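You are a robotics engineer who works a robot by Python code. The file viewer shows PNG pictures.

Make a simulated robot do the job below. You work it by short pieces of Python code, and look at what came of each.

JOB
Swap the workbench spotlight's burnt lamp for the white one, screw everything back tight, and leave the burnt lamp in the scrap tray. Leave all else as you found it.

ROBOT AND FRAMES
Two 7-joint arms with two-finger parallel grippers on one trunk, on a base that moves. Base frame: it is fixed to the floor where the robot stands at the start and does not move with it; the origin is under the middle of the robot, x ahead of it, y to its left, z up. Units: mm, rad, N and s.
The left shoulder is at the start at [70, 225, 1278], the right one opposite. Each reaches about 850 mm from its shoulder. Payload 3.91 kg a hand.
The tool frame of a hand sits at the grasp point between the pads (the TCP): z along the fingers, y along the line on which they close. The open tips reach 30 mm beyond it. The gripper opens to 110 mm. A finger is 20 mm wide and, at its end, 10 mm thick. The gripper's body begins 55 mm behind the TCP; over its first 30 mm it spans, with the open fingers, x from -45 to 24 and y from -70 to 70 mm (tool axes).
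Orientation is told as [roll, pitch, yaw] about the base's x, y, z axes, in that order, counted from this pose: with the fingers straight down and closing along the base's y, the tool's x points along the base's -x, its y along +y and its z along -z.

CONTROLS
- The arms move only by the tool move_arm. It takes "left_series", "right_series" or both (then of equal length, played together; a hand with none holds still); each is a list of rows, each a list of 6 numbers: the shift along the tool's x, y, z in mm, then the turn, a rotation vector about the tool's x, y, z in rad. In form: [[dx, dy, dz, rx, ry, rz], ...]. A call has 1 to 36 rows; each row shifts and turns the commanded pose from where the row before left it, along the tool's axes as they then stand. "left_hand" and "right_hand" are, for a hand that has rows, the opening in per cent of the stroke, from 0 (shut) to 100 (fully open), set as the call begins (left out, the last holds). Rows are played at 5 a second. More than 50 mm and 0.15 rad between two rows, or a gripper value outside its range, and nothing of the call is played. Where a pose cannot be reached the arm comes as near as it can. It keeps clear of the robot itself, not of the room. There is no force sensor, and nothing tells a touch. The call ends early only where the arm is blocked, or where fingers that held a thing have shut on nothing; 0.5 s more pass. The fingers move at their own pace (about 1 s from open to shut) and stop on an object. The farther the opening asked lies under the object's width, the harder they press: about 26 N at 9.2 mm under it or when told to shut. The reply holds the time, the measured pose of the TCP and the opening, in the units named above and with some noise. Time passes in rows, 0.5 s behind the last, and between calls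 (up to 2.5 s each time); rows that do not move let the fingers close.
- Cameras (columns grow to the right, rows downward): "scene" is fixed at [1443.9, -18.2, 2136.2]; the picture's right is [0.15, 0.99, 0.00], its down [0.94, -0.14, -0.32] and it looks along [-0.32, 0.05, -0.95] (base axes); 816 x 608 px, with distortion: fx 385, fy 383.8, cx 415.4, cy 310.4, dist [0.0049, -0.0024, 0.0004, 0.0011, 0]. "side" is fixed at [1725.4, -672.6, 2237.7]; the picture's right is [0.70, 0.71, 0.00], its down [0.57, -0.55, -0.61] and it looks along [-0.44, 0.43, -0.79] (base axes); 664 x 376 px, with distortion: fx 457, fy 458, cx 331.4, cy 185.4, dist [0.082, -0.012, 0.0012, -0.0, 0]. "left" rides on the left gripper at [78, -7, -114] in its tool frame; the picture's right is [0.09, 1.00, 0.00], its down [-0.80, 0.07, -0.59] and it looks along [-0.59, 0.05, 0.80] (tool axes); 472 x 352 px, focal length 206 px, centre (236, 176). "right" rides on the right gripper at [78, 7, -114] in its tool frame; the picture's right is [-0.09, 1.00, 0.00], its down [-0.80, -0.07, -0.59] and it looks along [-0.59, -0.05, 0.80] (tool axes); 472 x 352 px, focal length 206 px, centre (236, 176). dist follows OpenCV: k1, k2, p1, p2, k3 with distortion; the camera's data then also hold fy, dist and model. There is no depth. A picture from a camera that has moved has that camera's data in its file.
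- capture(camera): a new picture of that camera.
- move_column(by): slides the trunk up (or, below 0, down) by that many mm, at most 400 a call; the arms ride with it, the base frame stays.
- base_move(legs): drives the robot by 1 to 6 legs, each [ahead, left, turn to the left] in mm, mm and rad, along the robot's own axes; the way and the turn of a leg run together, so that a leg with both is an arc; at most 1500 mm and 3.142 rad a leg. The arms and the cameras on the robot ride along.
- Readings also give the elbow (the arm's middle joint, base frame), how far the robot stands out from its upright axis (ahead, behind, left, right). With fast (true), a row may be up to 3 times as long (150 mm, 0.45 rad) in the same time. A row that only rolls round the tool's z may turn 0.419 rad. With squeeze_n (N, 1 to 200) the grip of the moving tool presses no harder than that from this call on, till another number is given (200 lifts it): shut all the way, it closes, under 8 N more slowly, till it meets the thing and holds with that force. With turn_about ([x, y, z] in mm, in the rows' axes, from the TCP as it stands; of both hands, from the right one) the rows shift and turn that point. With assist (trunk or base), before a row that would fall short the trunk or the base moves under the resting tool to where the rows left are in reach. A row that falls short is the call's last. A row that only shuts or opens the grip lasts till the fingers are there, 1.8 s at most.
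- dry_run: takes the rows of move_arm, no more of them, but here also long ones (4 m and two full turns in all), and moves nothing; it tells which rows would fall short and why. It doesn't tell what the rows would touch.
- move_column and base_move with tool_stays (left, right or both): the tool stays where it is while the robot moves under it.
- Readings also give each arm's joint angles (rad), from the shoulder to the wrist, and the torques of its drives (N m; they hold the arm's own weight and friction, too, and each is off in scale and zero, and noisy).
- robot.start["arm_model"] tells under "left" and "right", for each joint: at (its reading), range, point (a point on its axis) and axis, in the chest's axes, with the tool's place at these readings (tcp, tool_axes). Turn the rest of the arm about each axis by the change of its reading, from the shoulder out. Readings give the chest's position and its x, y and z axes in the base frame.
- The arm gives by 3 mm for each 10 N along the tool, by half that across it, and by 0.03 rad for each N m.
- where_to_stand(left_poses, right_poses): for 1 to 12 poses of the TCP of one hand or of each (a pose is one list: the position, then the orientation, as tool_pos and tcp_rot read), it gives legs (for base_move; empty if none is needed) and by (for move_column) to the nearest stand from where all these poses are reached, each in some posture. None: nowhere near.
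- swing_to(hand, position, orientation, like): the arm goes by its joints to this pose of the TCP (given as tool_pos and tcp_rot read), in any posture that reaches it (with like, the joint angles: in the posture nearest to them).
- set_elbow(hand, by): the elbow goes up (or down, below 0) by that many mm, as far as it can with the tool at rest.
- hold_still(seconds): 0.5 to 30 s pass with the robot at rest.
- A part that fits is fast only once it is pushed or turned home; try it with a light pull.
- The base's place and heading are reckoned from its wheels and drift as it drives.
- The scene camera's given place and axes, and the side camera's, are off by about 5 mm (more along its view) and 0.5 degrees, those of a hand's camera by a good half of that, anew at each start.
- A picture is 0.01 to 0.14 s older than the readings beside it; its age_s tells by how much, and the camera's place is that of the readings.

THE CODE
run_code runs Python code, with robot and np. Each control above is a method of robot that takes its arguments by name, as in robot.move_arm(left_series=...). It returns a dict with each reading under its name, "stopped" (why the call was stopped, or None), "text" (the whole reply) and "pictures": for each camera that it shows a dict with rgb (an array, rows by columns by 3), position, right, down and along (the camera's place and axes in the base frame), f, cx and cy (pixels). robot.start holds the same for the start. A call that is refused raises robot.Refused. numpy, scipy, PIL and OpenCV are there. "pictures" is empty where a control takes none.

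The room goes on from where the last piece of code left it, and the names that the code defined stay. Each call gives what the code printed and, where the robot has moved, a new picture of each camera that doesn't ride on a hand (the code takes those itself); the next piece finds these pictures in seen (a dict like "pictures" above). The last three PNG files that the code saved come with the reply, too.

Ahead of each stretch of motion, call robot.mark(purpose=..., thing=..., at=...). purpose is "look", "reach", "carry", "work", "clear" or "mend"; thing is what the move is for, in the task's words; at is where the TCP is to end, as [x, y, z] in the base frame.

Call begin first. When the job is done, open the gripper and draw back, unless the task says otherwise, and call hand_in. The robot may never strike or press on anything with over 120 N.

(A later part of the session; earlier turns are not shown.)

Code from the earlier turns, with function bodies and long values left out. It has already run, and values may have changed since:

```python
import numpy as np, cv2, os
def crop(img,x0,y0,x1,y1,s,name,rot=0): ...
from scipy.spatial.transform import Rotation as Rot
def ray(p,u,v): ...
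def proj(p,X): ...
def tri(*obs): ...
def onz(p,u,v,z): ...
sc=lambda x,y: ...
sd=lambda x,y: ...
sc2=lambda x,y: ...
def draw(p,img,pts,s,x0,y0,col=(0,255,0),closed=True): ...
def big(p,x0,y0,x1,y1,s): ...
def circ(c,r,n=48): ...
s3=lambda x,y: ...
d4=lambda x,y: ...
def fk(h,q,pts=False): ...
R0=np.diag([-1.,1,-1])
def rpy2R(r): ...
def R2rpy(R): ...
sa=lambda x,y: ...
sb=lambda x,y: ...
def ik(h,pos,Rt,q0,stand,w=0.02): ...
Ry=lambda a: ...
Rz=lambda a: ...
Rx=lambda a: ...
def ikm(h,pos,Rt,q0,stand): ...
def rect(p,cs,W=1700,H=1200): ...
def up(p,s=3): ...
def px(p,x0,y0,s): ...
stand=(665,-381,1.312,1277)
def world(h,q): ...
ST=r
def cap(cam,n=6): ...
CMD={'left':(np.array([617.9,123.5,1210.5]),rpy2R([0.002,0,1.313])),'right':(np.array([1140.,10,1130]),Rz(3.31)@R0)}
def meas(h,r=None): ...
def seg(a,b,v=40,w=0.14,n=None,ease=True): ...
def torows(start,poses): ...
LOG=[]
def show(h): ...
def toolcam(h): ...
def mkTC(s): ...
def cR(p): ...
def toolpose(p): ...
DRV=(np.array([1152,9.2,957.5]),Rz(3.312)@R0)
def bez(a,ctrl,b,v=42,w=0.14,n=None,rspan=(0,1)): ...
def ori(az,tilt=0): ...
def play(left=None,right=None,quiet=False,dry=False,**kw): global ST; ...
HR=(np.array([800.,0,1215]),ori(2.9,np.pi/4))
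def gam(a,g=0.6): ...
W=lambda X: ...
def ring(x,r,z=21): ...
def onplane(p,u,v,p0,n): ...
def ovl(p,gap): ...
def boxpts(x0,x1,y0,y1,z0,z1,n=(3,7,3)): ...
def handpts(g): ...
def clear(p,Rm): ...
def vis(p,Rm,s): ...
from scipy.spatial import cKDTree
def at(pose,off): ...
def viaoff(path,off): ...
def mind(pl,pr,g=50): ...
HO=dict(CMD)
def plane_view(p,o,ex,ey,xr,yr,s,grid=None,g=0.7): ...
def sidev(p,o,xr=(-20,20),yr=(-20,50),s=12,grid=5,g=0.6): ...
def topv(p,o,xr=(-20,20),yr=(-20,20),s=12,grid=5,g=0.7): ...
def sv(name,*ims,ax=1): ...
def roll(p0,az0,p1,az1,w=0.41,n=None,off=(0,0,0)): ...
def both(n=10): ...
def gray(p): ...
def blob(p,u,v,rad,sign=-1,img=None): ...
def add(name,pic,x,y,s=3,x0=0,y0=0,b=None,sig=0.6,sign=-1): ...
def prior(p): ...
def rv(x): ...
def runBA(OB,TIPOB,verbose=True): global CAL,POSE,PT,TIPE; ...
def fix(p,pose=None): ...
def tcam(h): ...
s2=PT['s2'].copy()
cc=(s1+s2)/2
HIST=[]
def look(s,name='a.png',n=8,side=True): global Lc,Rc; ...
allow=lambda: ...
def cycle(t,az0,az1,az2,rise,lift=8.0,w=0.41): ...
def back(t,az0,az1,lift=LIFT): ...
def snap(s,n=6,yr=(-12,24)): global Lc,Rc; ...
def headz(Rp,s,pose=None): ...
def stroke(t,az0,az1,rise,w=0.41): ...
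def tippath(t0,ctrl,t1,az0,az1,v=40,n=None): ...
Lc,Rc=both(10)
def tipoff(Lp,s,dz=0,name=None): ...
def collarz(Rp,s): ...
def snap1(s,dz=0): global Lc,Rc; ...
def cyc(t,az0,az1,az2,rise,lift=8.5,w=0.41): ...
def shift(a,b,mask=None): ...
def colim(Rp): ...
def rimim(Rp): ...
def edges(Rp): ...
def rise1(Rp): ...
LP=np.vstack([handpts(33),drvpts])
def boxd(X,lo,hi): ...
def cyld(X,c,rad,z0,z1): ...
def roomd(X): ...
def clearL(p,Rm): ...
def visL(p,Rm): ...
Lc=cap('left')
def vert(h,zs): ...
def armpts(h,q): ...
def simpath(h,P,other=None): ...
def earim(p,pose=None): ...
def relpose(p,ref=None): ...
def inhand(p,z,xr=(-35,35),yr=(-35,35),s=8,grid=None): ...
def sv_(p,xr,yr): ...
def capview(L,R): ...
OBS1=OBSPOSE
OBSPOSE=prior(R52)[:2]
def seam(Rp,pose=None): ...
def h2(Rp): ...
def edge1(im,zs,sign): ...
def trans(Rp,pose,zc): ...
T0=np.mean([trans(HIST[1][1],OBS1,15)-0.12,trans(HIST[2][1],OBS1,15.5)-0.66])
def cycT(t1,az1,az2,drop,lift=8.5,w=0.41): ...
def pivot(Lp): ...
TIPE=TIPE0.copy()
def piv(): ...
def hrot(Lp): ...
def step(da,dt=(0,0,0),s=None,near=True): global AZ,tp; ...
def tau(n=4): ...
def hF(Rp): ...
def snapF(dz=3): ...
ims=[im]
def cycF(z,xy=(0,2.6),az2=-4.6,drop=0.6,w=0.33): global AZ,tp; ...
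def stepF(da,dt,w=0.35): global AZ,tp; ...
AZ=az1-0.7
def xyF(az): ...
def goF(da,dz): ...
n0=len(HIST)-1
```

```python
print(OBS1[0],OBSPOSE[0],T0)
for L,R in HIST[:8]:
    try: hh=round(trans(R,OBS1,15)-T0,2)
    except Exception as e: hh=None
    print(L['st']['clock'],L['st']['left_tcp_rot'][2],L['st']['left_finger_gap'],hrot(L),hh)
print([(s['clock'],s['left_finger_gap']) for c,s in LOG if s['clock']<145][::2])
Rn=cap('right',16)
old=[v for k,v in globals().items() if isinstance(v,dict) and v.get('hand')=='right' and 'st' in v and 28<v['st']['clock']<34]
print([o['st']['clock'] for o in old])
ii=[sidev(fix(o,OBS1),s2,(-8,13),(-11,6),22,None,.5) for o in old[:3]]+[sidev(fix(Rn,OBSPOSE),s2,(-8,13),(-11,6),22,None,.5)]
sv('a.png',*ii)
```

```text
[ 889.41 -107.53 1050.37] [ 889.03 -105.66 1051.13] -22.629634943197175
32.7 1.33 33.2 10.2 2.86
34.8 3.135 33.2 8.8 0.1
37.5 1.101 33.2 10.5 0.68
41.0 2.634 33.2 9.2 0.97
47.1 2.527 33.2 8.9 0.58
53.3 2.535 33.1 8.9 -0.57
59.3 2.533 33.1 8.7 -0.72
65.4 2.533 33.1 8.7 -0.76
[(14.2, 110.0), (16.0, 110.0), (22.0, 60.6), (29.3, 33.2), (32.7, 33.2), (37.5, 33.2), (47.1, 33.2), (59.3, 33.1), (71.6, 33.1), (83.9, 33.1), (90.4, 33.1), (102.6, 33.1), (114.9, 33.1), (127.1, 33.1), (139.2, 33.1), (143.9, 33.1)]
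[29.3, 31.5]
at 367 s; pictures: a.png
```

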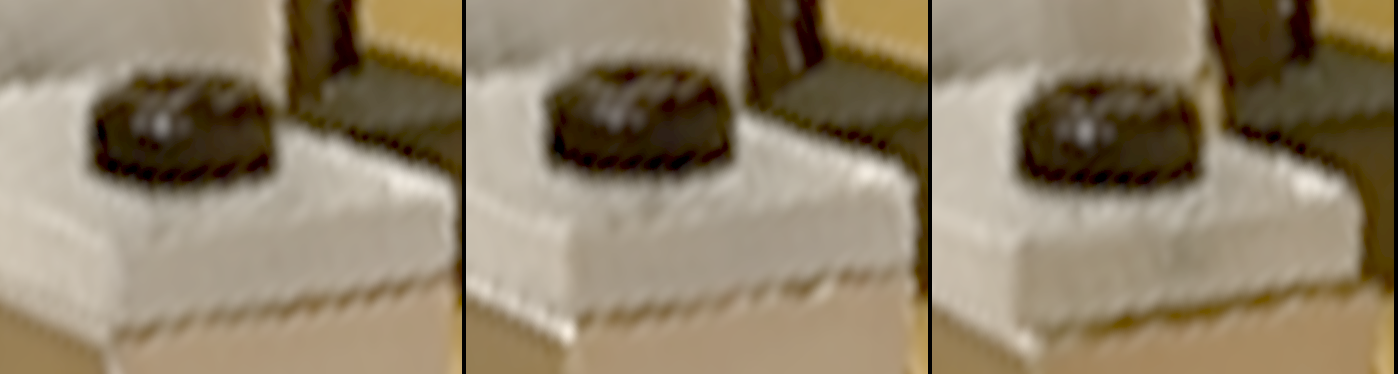

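```python
t0=at(CMD['left'],TIPE)[0]; u0=t0+[0,0,13]; t1=s2+[1.5,2.5,-4.6]; u1=t1+[0,0,10]; az1=-4.92+np.pi+0.05
a0=AZ+0.04; azm=a0+12*0.146
P=roll(t0,AZ,t0+[0,0,2],a0,n=1,off=TIPE)+roll(t0+[0,0,2],a0,u0,a0,n=1,off=TIPE)+tippath(u0,[u0+[-6,0,80],u1+[6,0,82]],u1+[0,0,3],a0,azm,n=12)+roll(u1+[0,0,3],azm,u1,az1,off=TIPE)+roll(u1,az1,t1,az1,n=3,off=TIPE)
T=np.array([at(p,TIPE)[0] for p in P]); print(np.round([np.hypot(max(np.hypot(*(t[:2]-cc[:2]))-32.5,0),max(t[2]-1072,0)) for t in T],1))
robot.mark(purpose='reach',thing='near screw of the spotlight cap',at=list(map(float,P[-1][0])))
play(left=P,quiet=True); AZ=az1; tp=t1
im=snap(s2); h=trans(Rc,OBSPOSE,15)-T0
print('AZ',AZ,'h',h,piv(),hrot(Lc)); ims=[im]
sv('a.png',im,gam(big(Lc,150,60,290,160,6),.7))
```

```text
[20.1 20.1 20.3 18.5 13.8 17.9 26.5 29.5 26.5 18.  14.2 19.  20.9 20.7 20.7 20.7 20.7 20.7 20.7 20.7 20.7]
  t 371.6 tip [ 1.53 -0.93 -0.99]  cmd [ 1.5  2.5 -4.6] yawerr [-6. -3.  2.] tau [12.45, 6.14, 4.45, -5.06, -0.19, -0.17, -0.24] 31.6
AZ -1.7284073464102068 h -0.3173465670613709 0.5 None
at 372 s; pictures: scene, side, a.png
```

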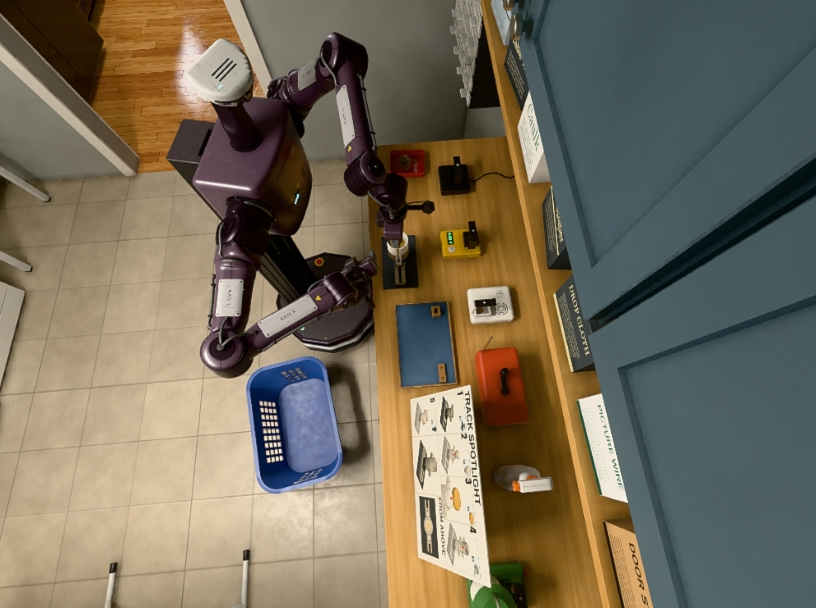

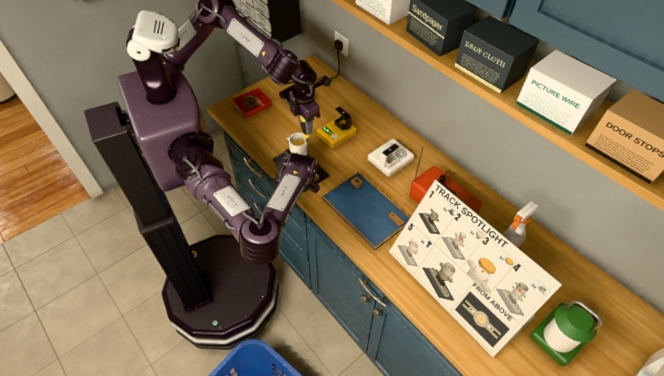

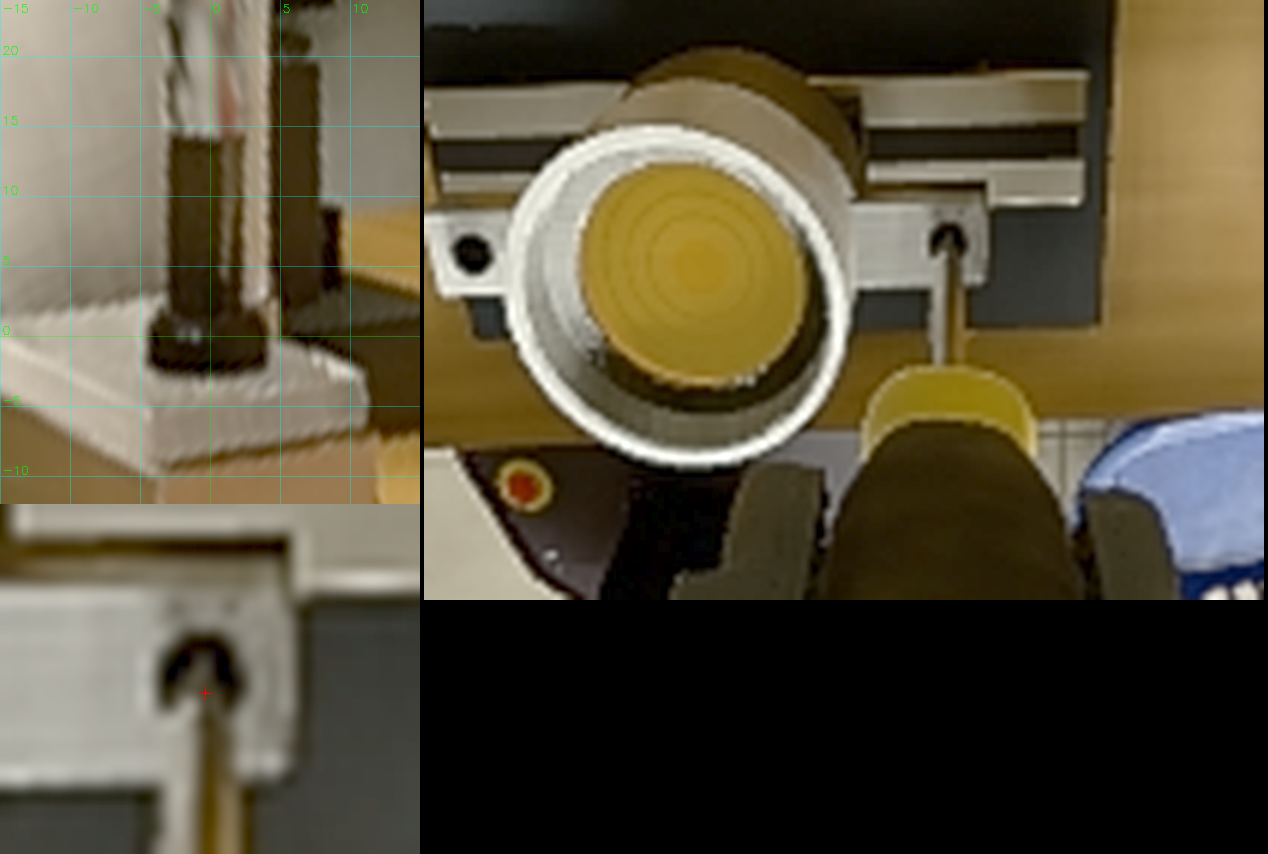

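```python
robot.mark(purpose='work',thing='near screw of the spotlight cap',at=list(map(float,CMD['left'][0])))
im,h,t7=step(-0.33,(-0.3,-0.1,-0.5)); ims.append(im)
sv('a.png',*ims)
```

```text
t 372.4 tip [ 1.46 -0.57 -0.11]  cmd [ 1.2  2.4 -5.1] yawerr [-7. -7. 26.] tau [12.55, 6.01, 4.54, -4.83, 0.21, -0.11, -0.84] 31.6
   AZ -2.06 h -0.24 pivot 0.1 handle None tau7 -0.84
at 372 s; pictures: scene, side, a.png
```

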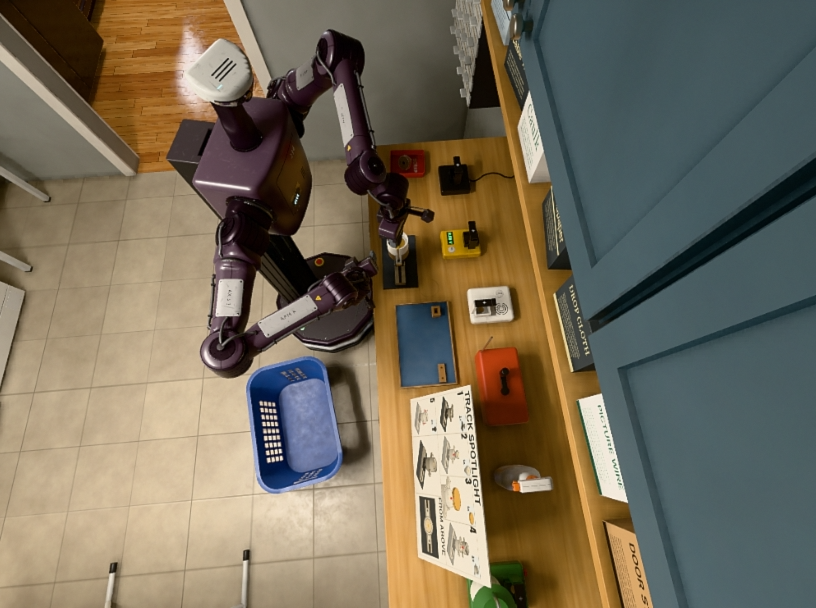

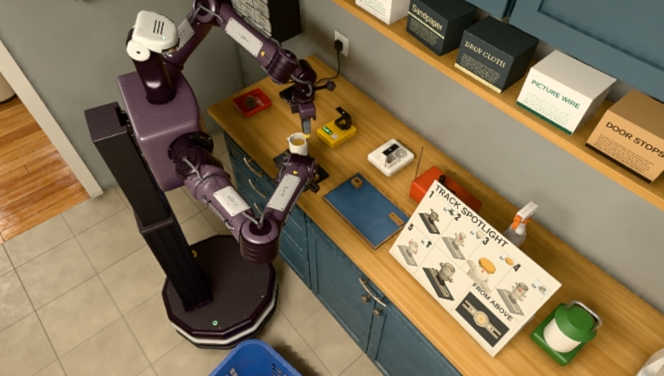

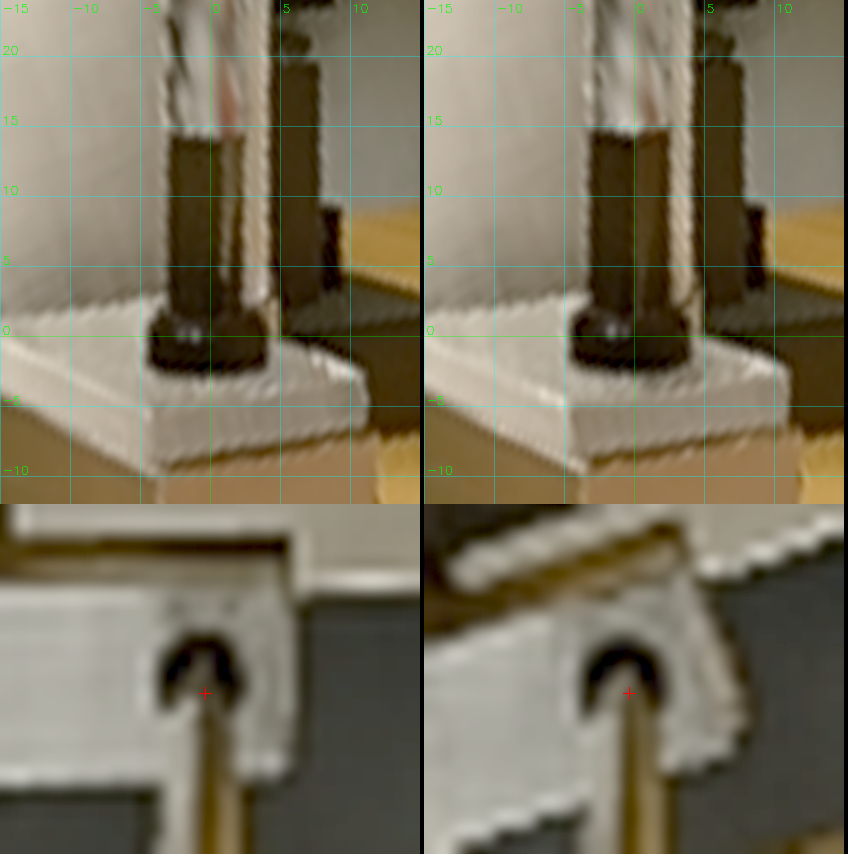

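```python
def rp(p): return np.round(p[0],1),np.round(Rot.from_matrix(p[1]@R0.T).as_euler('xyz'),3)
print({k:rp(v) for k,v in HO.items()},rp(HR),rp(DRV),rp(CMD['left']),rp(CMD['right']))
for c,s in LOG:
    if s['clock']<30: print(s['clock'],'L',*rp(c['left']),s['left_tool_pos'],s['left_finger_gap'],s['left_joint angles'],'\n      R',*rp(c['right']),s['right_tool_pos'],s['right_tcp_rot'],s['right_finger_gap'],s['right_joint angles'])
print(ST['text'])
```

```text
{'left': (array([ 754.7,   13.6, 1235.5]), array([ 0.  , -0.72, -0.24])), 'right': (array([ 800.,    0., 1215.]), array([ 0.  , -0.79,  2.9 ]))} (array([ 800.,    0., 1215.]), array([ 0.  , -0.79,  2.9 ])) (array([1152. ,    9.2,  957.5]), array([ 0.  ,  0.  , -2.97])) (array([ 883.9,   15.9, 1187.4]), array([ 0.  ,  0.  , -2.06])) (array([ 890., -108., 1052.]), array([-0.44, -0.73, -2.56]))
14.2 L [ 617.9  123.5 1210.5] [0.   0.   1.31] [617.7, 122.6, 1210.8] 110.0 [2.431, 0.555, -2.103, 1.723, -1.459, 0.691, 2.58] 
      R [1155.   10. 1005.] [ 0.    0.   -2.97] [1153.5, 9.0, 1003.2] [-0.002, -0.003, -2.972] 55.2 [2.075, 0.967, -2.33, 1.592, -1.227, 0.271, 0.136]
15.2 L [ 617.9  123.5 1210.5] [0.   0.   1.31] [616.9, 123.4, 1212.0] 110.0 [2.429, 0.555, -2.103, 1.723, -1.457, 0.689, 2.581] 
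      R [1152.     9.2  957.5] [ 0.    0.   -2.97] [1149.7, 10.3, 957.6] [0.002, -0.003, -2.97] 46.5 [1.874, 0.981, -2.201, 1.541, -1.201, 0.18, 0.112]
16.0 L [ 617.9  123.5 1210.5] [0.   0.   1.31] [617.2, 123.9, 1211.7] 110.0 [2.429, 0.553, -2.105, 1.719, -1.457, 0.689, 2.578] 
      R [1152.     9.2  957.5] [ 0.    0.   -2.97] [1150.7, 8.6, 958.1] [0.004, -0.003, -2.971] 26.3 [1.874, 0.979, -2.201, 1.541, -1.203, 0.18, 0.112]
20.2 L [ 691.5   26.7 1297. ] [ 0.   -0.79 -0.24] [690.4, 25.7, 1297.1] 60.6 [2.449, 1.054, -1.888, 2.091, -0.791, 0.843, 1.614] 
      R [ 800.    0. 1215.] [ 0.   -0.79  2.9 ] [798.0, -0.0, 1214.3] [0.004, -0.782, 2.9] 26.3 [2.079, 0.984, -1.719, 2.147, -0.794, 0.592, 1.534]
22.0 L [ 755.2   11.7 1236.3] [ 0.   -0.72 -0.24] [756.1, 9.1, 1236.8] 60.6 [2.325, 0.848, -1.895, 2.128, -0.679, 0.62, 1.719] 
      R [ 800.    0. 1215.] [ 0.   -0.79  2.9 ] [798.3, -0.1, 1214.4] [0.004, -0.782, 2.9] 26.3 [2.08, 0.984, -1.719, 2.149, -0.794, 0.592, 1.536]
23.1 L [ 754.7   13.6 1235.5] [ 0.   -0.72 -0.24] [753.5, 11.4, 1236.1] 33.2 [2.325, 0.853, -1.899, 2.124, -0.686, 0.625, 1.709] 
      R [ 800.    0. 1215.] [ 0.   -0.79  2.9 ] [798.5, 0.3, 1213.6] [-0.003, -0.787, 2.901] 26.3 [2.08, 0.988, -1.719, 2.15, -0.792, 0.588, 1.534]
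29.3 L [ 883.   17. 1218.] [ 0.   0.  -1.7] [880.6, 14.3, 1218.6] 33.2 [2.644, -0.225, -2.239, 1.461, -0.604, 1.122, 0.471] 
      R [ 890. -108. 1052.] [-0.44 -0.73 -2.56] [889.1, -109.3, 1049.8] [-0.442, -0.728, -2.564] 49.3 [1.929, 1.429, -2.086, 2.307, -0.864, 0.567, 0.342]
clock: 372.4
left_tool_pos: [883.1, 14.0, 1192.1]
left_tcp_rot: [0.01, -0.003, -2.032]
left_finger_gap: 31.6
left_joint angles: [2.391, -0.176, -1.991, 1.379, -1.14, 0.901, -0.19]
left_joint torques: [12.55, 6.01, 4.54, -4.83, 0.21, -0.11, -0.84]
left_elbow: [586.0, -74.2, 1487.1]
right_tool_pos: [890.1, -106.2, 1052.3]
right_tcp_rot: [-0.443, -0.73, -2.562]
right_finger_gap: 78.6
right_joint angles: [2.03, 1.41, -2.197, 2.299, -0.836, 0.578, 0.347]
right_joint torques: [8.68, -3.72, 6.14, 1.02, 0.97, 0.53, 0.15]
right_elbow: [1194.8, -386.2, 1296.3]
left joints allow a turn about the tool's z of: [1.571, -3.316]
trunk travel left (down, up): [-773.0, 167.0]
robot x, y, heading: [664.3, -381.5, 1.312]
stands out: [541.0, 265.0, 286.0, 593.0]
chest position: [665.3, -378.8, 1277.9]
chest axes: [[0.2552, 0.9669, -0.003], [-0.9669, 0.2552, 0.0022], [0.0029, 0.0023, 1.0]]
at 372 s; pictures: none, as the robot has not moved
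```

```python
SH=np.array([50,0,0.])
HL2=(HO['left'][0]+SH,HO['left'][1]); HR2=(HR[0]+SH,HR[1]); PRE=at(HR2,[0,0,-55])
t0=at(CMD['left'],TIPE)[0]; a0=AZ+0.04
PL=roll(t0,AZ,t0+[0,0,2],a0,n=1,off=TIPE)+roll(t0+[0,0,2],a0,t0+[0,0,16],a0,n=1,off=TIPE)
A=at(PL[-1],TIPE); B=at(HL2,TIPE)
PL+=viaoff(bez(A,[A[0]+[3,0,55]],B,n=17),TIPE)
PR=[CMD['right']]*5+bez(CMD['right'],[CMD['right'][0]+[25,-35,120],PRE[0]+[40,-50,25]],PRE,n=17)
PLx=PL+[PL[-1]]*(len(PR)-len(PL))
print(LP.min(0),LP.max(0))
print('hands',[mind(a,b,60) for a,b in zip(PLx,PR)])
print('cap L',[round(cyld(LP@a[1].T+a[0],cc,32.5,950,1072)) for a in PLx])
print('cap R',[round(cyld(handpts(78)@a[1].T+a[0],cc,32.5,950,1072)) for a in PR])
print('room',[round(min(roomd(LP@a[1].T+a[0]),roomd(handpts(78)@b[1].T+b[0]))) for a,b in zip(PLx,PR)])
for h,P in (('left',PL),('right',PR)):
    rr=np.array(torows(CMD[h],P)); print(h,np.linalg.norm(rr[:,:3],axis=1).max(),np.linalg.norm(rr[:,3:],axis=1).max())
ql=np.array(ST['left_joint angles']); qr=np.array(ST['right_joint angles']); out=[]
for a,b in zip(PLx,PR):
    ql,e1,_,_=ik('left',a[0],a[1],ql,stand,0.005); qr,e2,_,_=ik('right',b[0],b[1],qr,stand,0.005)
    AL=armpts('left',ql); AR=armpts('right',qr); out.append((round(cKDTree(AL).query(AR)[0].min()-110),round(min(roomd(AL),roomd(AR))-55)))
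print(out,ql,qr)
play(left=PL,right=PR,dry=True)
```

```text
[ -45.  -70. -230.] [105.  70. 159.]
hands [55, 60, 64, 67, 68, 73, 76, 78, 80, 82, 83, 81, 78, 75, 67, 58, 51, 49, 48, 43, 37, 30]
cap L [16, 16, 16, 16, 16, 17, 17, 19, 20, 23, 27, 32, 37, 42, 47, 51, 55, 58, 60, 60, 60, 60]
cap R [47, 47, 47, 47, 47, 50, 53, 57, 61, 68, 78, 90, 102, 115, 128, 139, 149, 156, 160, 160, 158, 154]
room [80, 89, 89, 89, 89, 98, 109, 118, 112, 111, 115, 121, 124, 131, 141, 153, 160, 162, 164, 164, 164, 164]
left 14.0 0.13786205245461858
right 19.84010362141947 0.044604878993222255
[(132, 155), (139, 155), (147, 155), (157, 155), (169, 155), (179, 165), (188, 163), (195, 153), (202, 144), (207, 138), (211, 136), (214, 136), (214, 139), (213, 145), (210, 153), (205, 163), (200, 172), (193, 182), (186, 190), (177, 190), (168, 190), (160, 190)] [ 1.86  0.68 -1.37  1.97 -1.07  0.45  1.59] [ 2.28  1.14 -1.85  2.05 -0.94  0.83  1.33]
22 every row is in reach
at 372 s; pictures: scene, side
```

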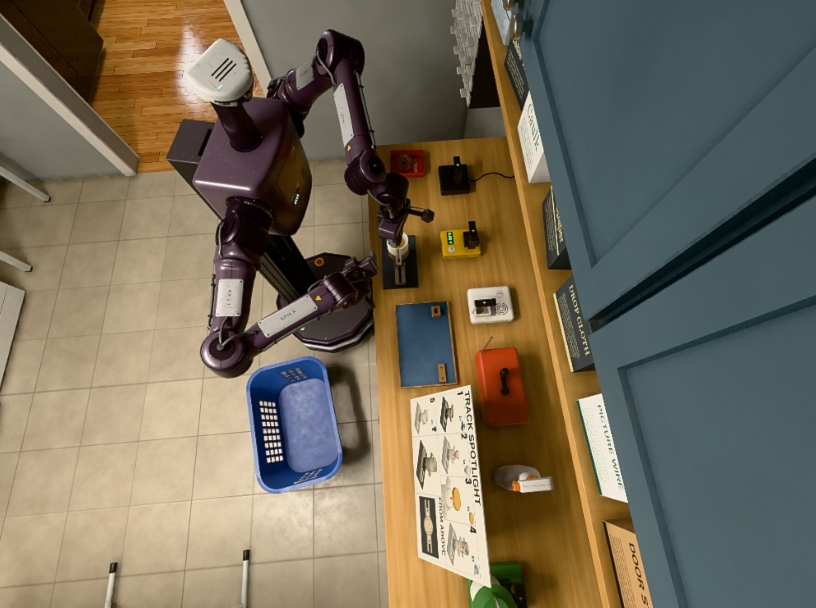

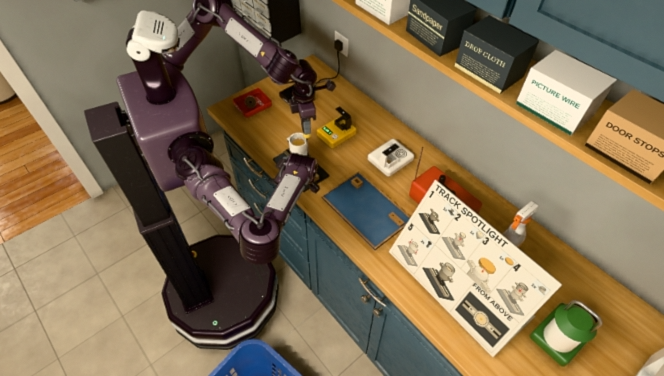

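```python
robot.mark(purpose='carry',thing='screwdriver',at=list(map(float,HL2[0])))
play(left=PL,right=PR,right_hand=52,squeeze_n=200)
Lc,Rc=both(6)
pl,Rl=meas('left'); pr,Rr=meas('right')
for t in (20,47,70,159): print(t,Rr.T@(pl+Rl@(TIPE*[1,1,0]*t/159+[0,0,t])-pr))
s=[s for c,s in LOG if abs(s['clock']-23.1)<.05][0]; pl,Rl=meas('left',s); pr,Rr=meas('right',s)
for t in (20,47,70,159): print('orig',t,Rr.T@(pl+Rl@(TIPE*[1,1,0]*t/159+[0,0,t])-pr))
sv('a.png',gam(big(Lc,120,20,360,260,4),.7),gam(big(Rc,120,20,360,260,4),.7))
```

```text
left t 377.2 pos [ 803.5   12.2 1239.5] err [-1.23 -1.42  3.97] rot err(mrad) [-8. -4.  2.] gap 31.6 
   q [1.874, 0.686, -1.372, 1.981, -1.056, 0.459, 1.618] tau [14.57, -1.24, 9.89, -3.94, 1.26, 0.05, -0.29]
right t 377.2 pos [ 889.4   -9.9 1252.3] err [ 1.64 -0.6  -1.59] rot err(mrad) [-1.  4.  4.] gap 56.8 
   q [2.267, 1.155, -1.813, 2.051, -0.963, 0.838, 1.321] tau [10.94, -3.85, 7.24, -2.98, 1.18, 0.2, 0.05]
20 [-33.45  -1.39  73.26]
47 [-6.5  -1.5  75.01]
70 [16.45 -1.59 76.51]
159 [105.26  -1.93  82.31]
orig 20 [-28.71  -0.14  18.4 ]
orig 47 [-1.78 -0.33 20.38]
orig 70 [21.16 -0.49 22.06]
orig 159 [109.92  -1.1   28.57]
at 377 s; pictures: scene, side, a.png
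```

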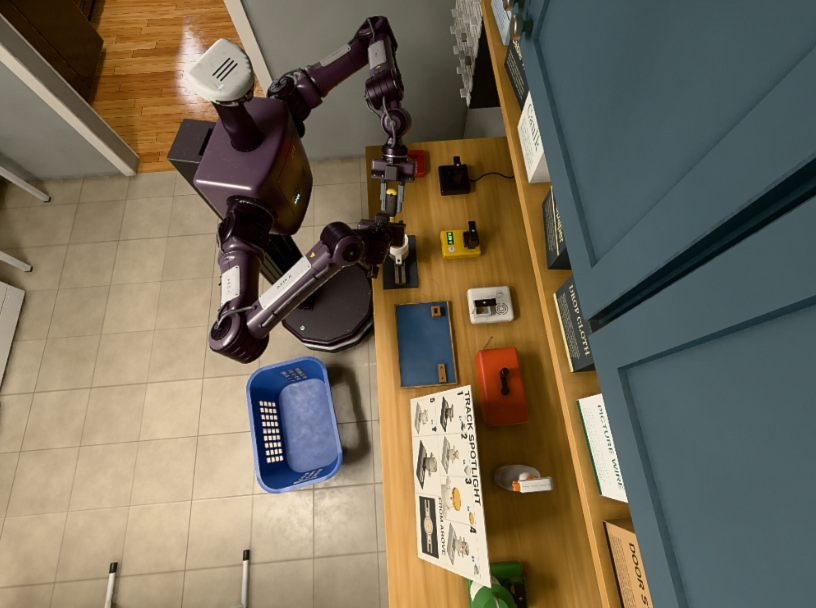

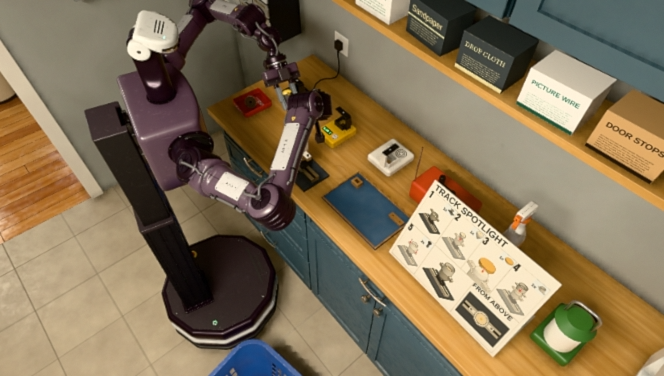

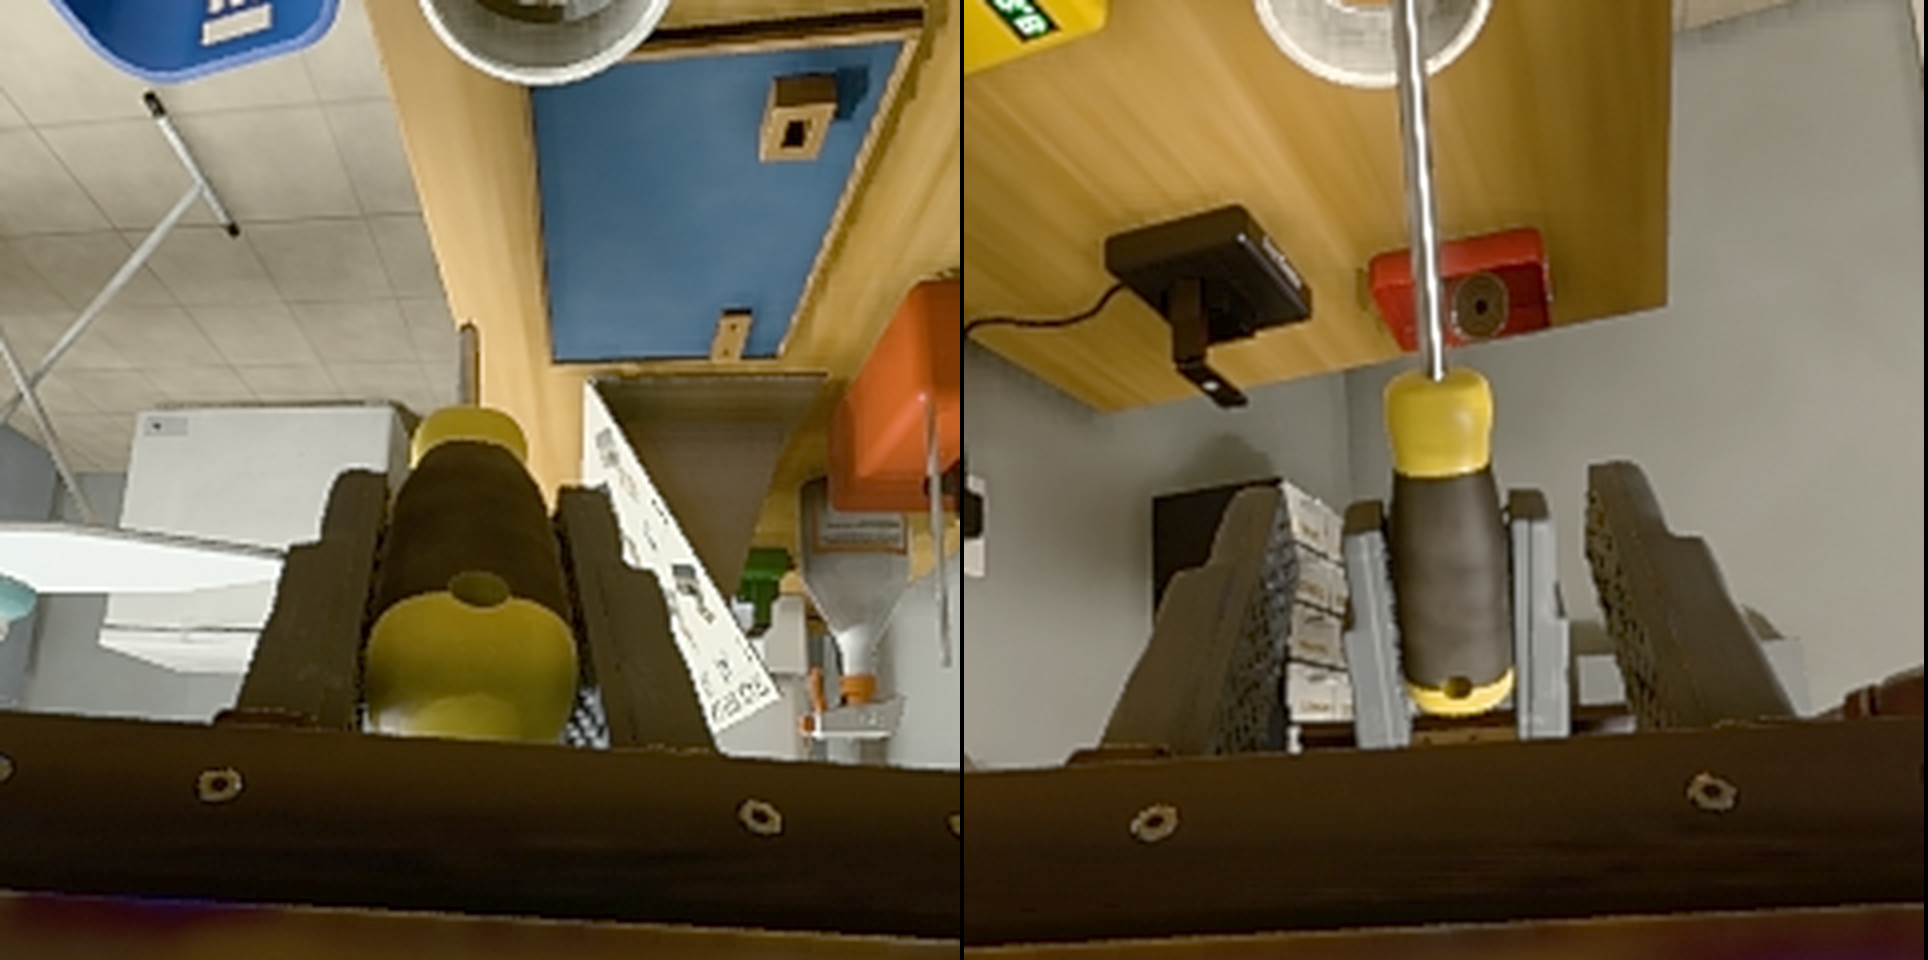

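```python
G=at(CMD['right'],[-4.6,-1.3,54.8])
robot.mark(purpose='reach',thing='screwdriver',at=list(map(float,G[0])))
play(right=seg(CMD['right'],G,n=4),right_hand=42,quiet=True)
pl,Rl=meas('left'); pr,Rr=meas('right')
e=Rr.T@(pl+Rl@(TIPE*[1,1,0]*47/159+[0,0,47])-pr); print(e)
if np.abs(e-[-1.8,-0.3,20.4]).max()<3.5:
    play(right=[G],right_hand=0)
Lc,Rc=both(6)
old=[v for k,v in globals().items() if isinstance(v,dict) and v.get('hand')=='right' and 'st' in v and 15.5<v['st']['clock']<24]
print([o['st']['clock'] for o in old])
sv('a.png',gam(big(Lc,170,60,300,240,4),.7),gam(big(Rc,170,0,300,240,4),.7),*[gam(big(o,170,0,300,240,4),.7) for o in old[-1:]])
```

```text
[-2.    1.41 20.55]
right t 379.6 pos [ 848.2    2.5 1217.3] err [ 0.91  0.49 -1.09] rot err(mrad) [-7.  0.  1.] gap 25.2 
   q [2.154, 1.087, -1.799, 2.108, -0.848, 0.696, 1.41] tau [12.69, -3.13, 7.75, -3.48, 1.58, -0.4, 0.05]
[]
at 380 s; pictures: scene, side, a.png
```

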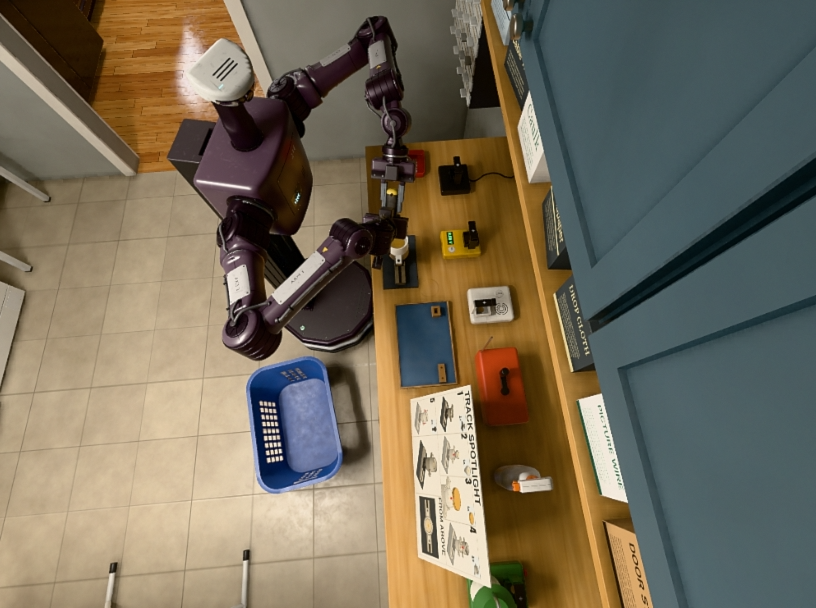

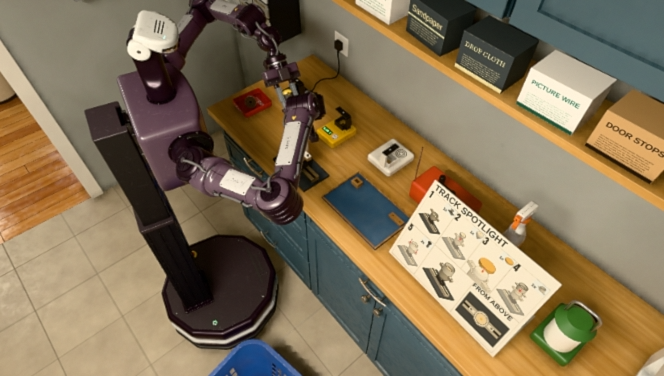

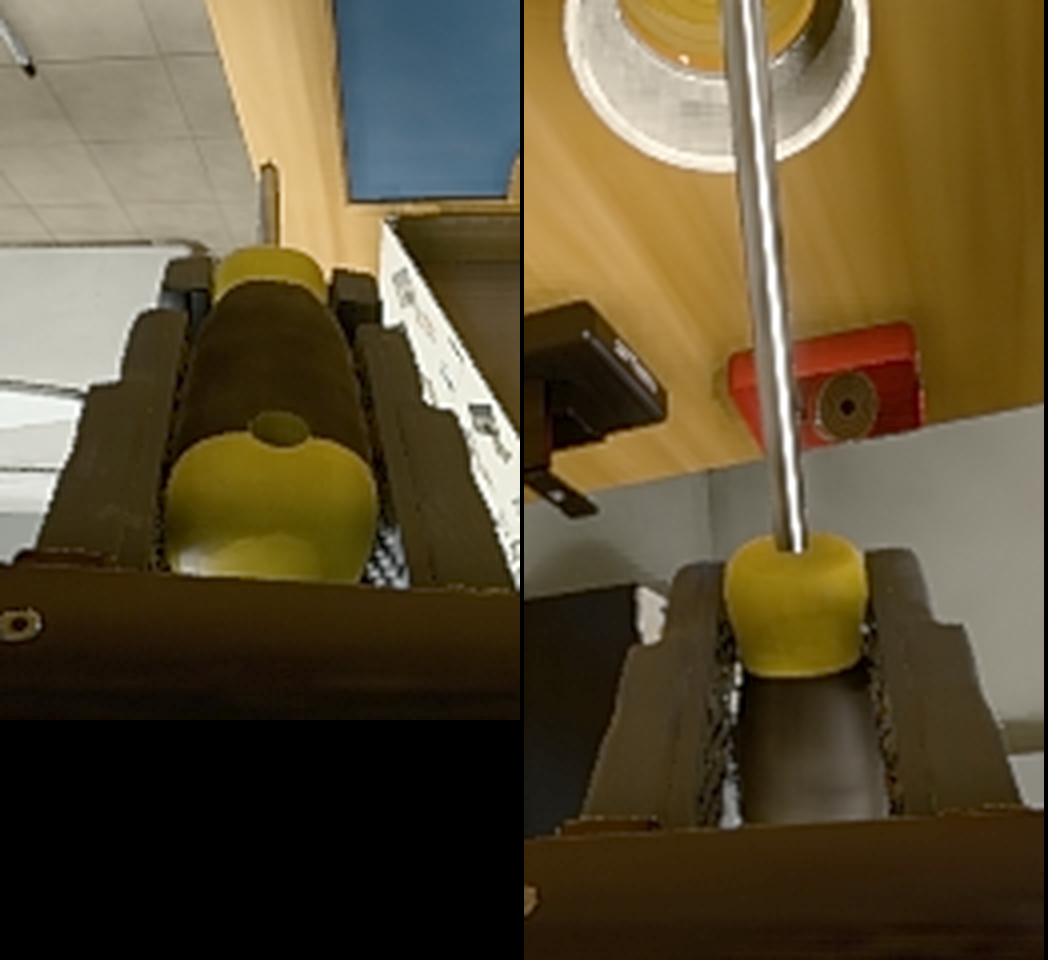

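```python
LB=at(CMD['left'],[0,0,-100]); PL=[CMD['left']]*3+seg(CMD['left'],LB,n=4)
HV=(np.array([1147,29,995.]),DRV[1])
PR=[CMD['right']]*6+bez(CMD['right'],[np.array([1000,5,1200.]),np.array([1140,27,1120.])],HV,v=38)
PLx=PL+[PL[-1]]*(len(PR)-len(PL))
DP=np.array([[x,0,20.5+0.07*(x+2)] for x in np.linspace(-83,111,20)])
print(len(PR),[round(cyld(DP@b[1].T+b[0],cc,62,950,1072)) for b in PR],[round((DP@b[1].T+b[0])[:,0].max()) for b in PR])
rr=np.array(torows(CMD['right'],PR)); print(np.linalg.norm(rr[:,:3],axis=1).max(),np.linalg.norm(rr[:,3:],axis=1).max())
d=robot.dry_run(left_series=torows(CMD['left'],PLx),right_series=torows(CMD['right'],PR))['text']; print(d)
if 'every row' in d:
    robot.mark(purpose='carry',thing='screwdriver back to its tray',at=[1147.,29.,957.5])
    play(left=PL,right=PR,left_hand=100)
    Rc=cap('right',6); Rc['st']=ST
    r=fix(Rc)
    sv('a.png',gam(big(Rc,0,0,472,352,2),.8),topv(r,np.array([1147,29,923.]),(-170,170),(-70,140),3,20))
```

```text
20 [50, 50, 50, 50, 50, 50, 59, 75, 93, 109, 120, 124, 119, 117, 124, 137, 152, 162, 168, 171] [904, 904, 904, 904, 904, 904, 925, 952, 983, 1019, 1056, 1093, 1130, 1164, 1194, 1218, 1236, 1248, 1254, 1256]
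36.03928218089875 0.07841948187153497
every row is in reach
left t 385.8 pos [ 741.1   29.5 1315.8] err [0.12 0.34 4.81] rot err(mrad) [-7. -4.  7.] gap 109.6 
   q [2.011, 0.808, -1.288, 1.909, -1.225, 0.693, 1.529] tau [12.42, -2.76, 8.37, -4.22, 1.07, 0.09, -0.26]
right t 385.8 pos [1147.    28.5  993.7] err [ 0.  -0.5 -1.3] rot err(mrad) [-3.  0.  1.] gap 25.2 
   q [1.995, 0.906, -2.276, 1.518, -1.216, 0.274, 0.141] tau [17.2, -4.06, 7.42, -2.51, -0.11, 0.08, 0.05]
at 386 s; pictures: scene, side, a.png
```

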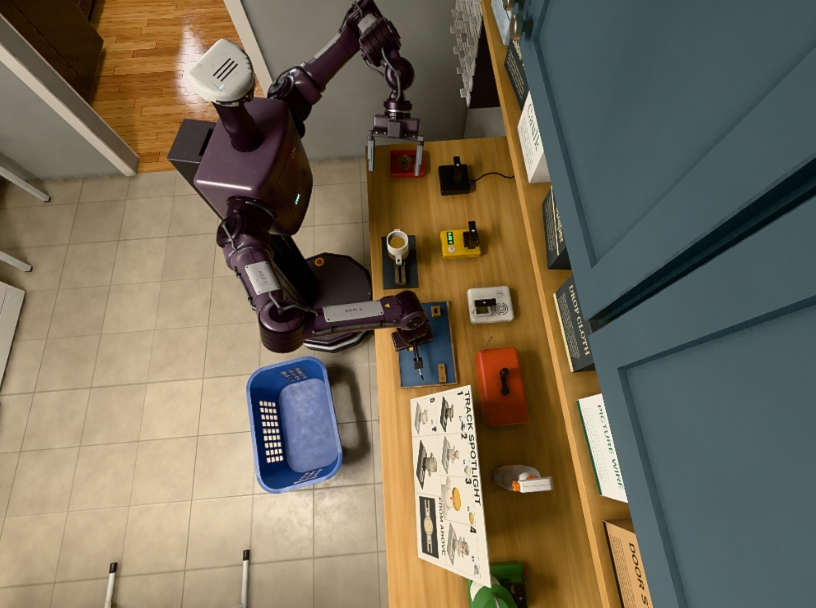

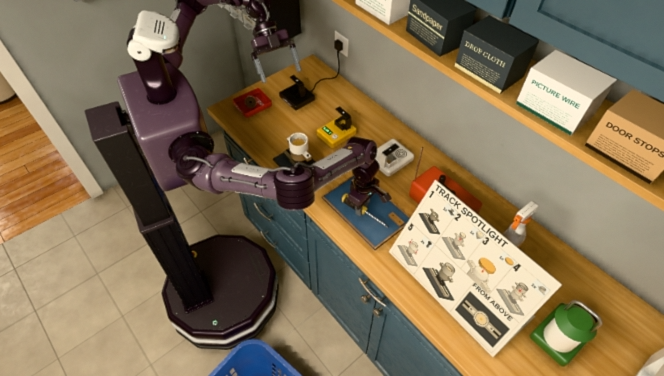

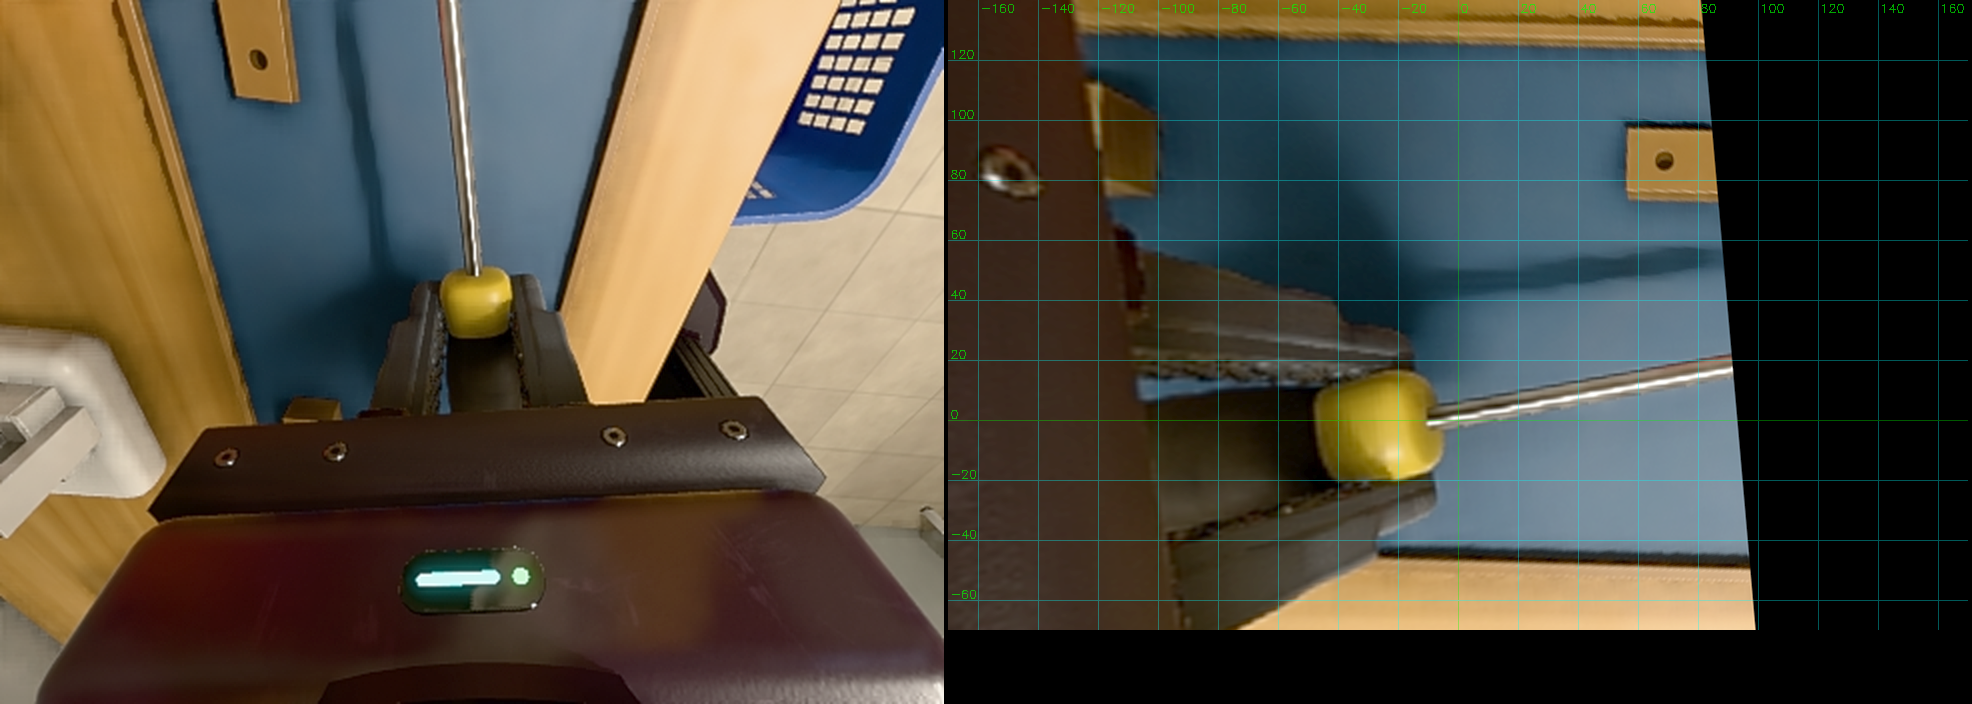

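```python
PD=(np.array([1149,27.5,957.8]),DRV[1])
robot.mark(purpose='carry',thing='screwdriver back to its tray',at=list(map(float,PD[0])))
play(right=seg(CMD['right'],PD,n=4))
R2=cap('right',6)
sv('a.png',gam(big(Rc,140,0,340,240,4),.8),gam(big(R2,140,0,340,240,4),.8))
```

```text
right t 387.0 pos [1148.2   26.4  956.8] err [-0.8 -1.1 -1. ] rot err(mrad) [-3.  0.  1.] gap 25.2 
   q [1.874, 0.92, -2.22, 1.491, -1.176, 0.213, 0.126] tau [17.03, -2.13, 7.15, -1.56, 0.01, -0.05, 0.04]
at 387 s; pictures: scene, side, a.png
```

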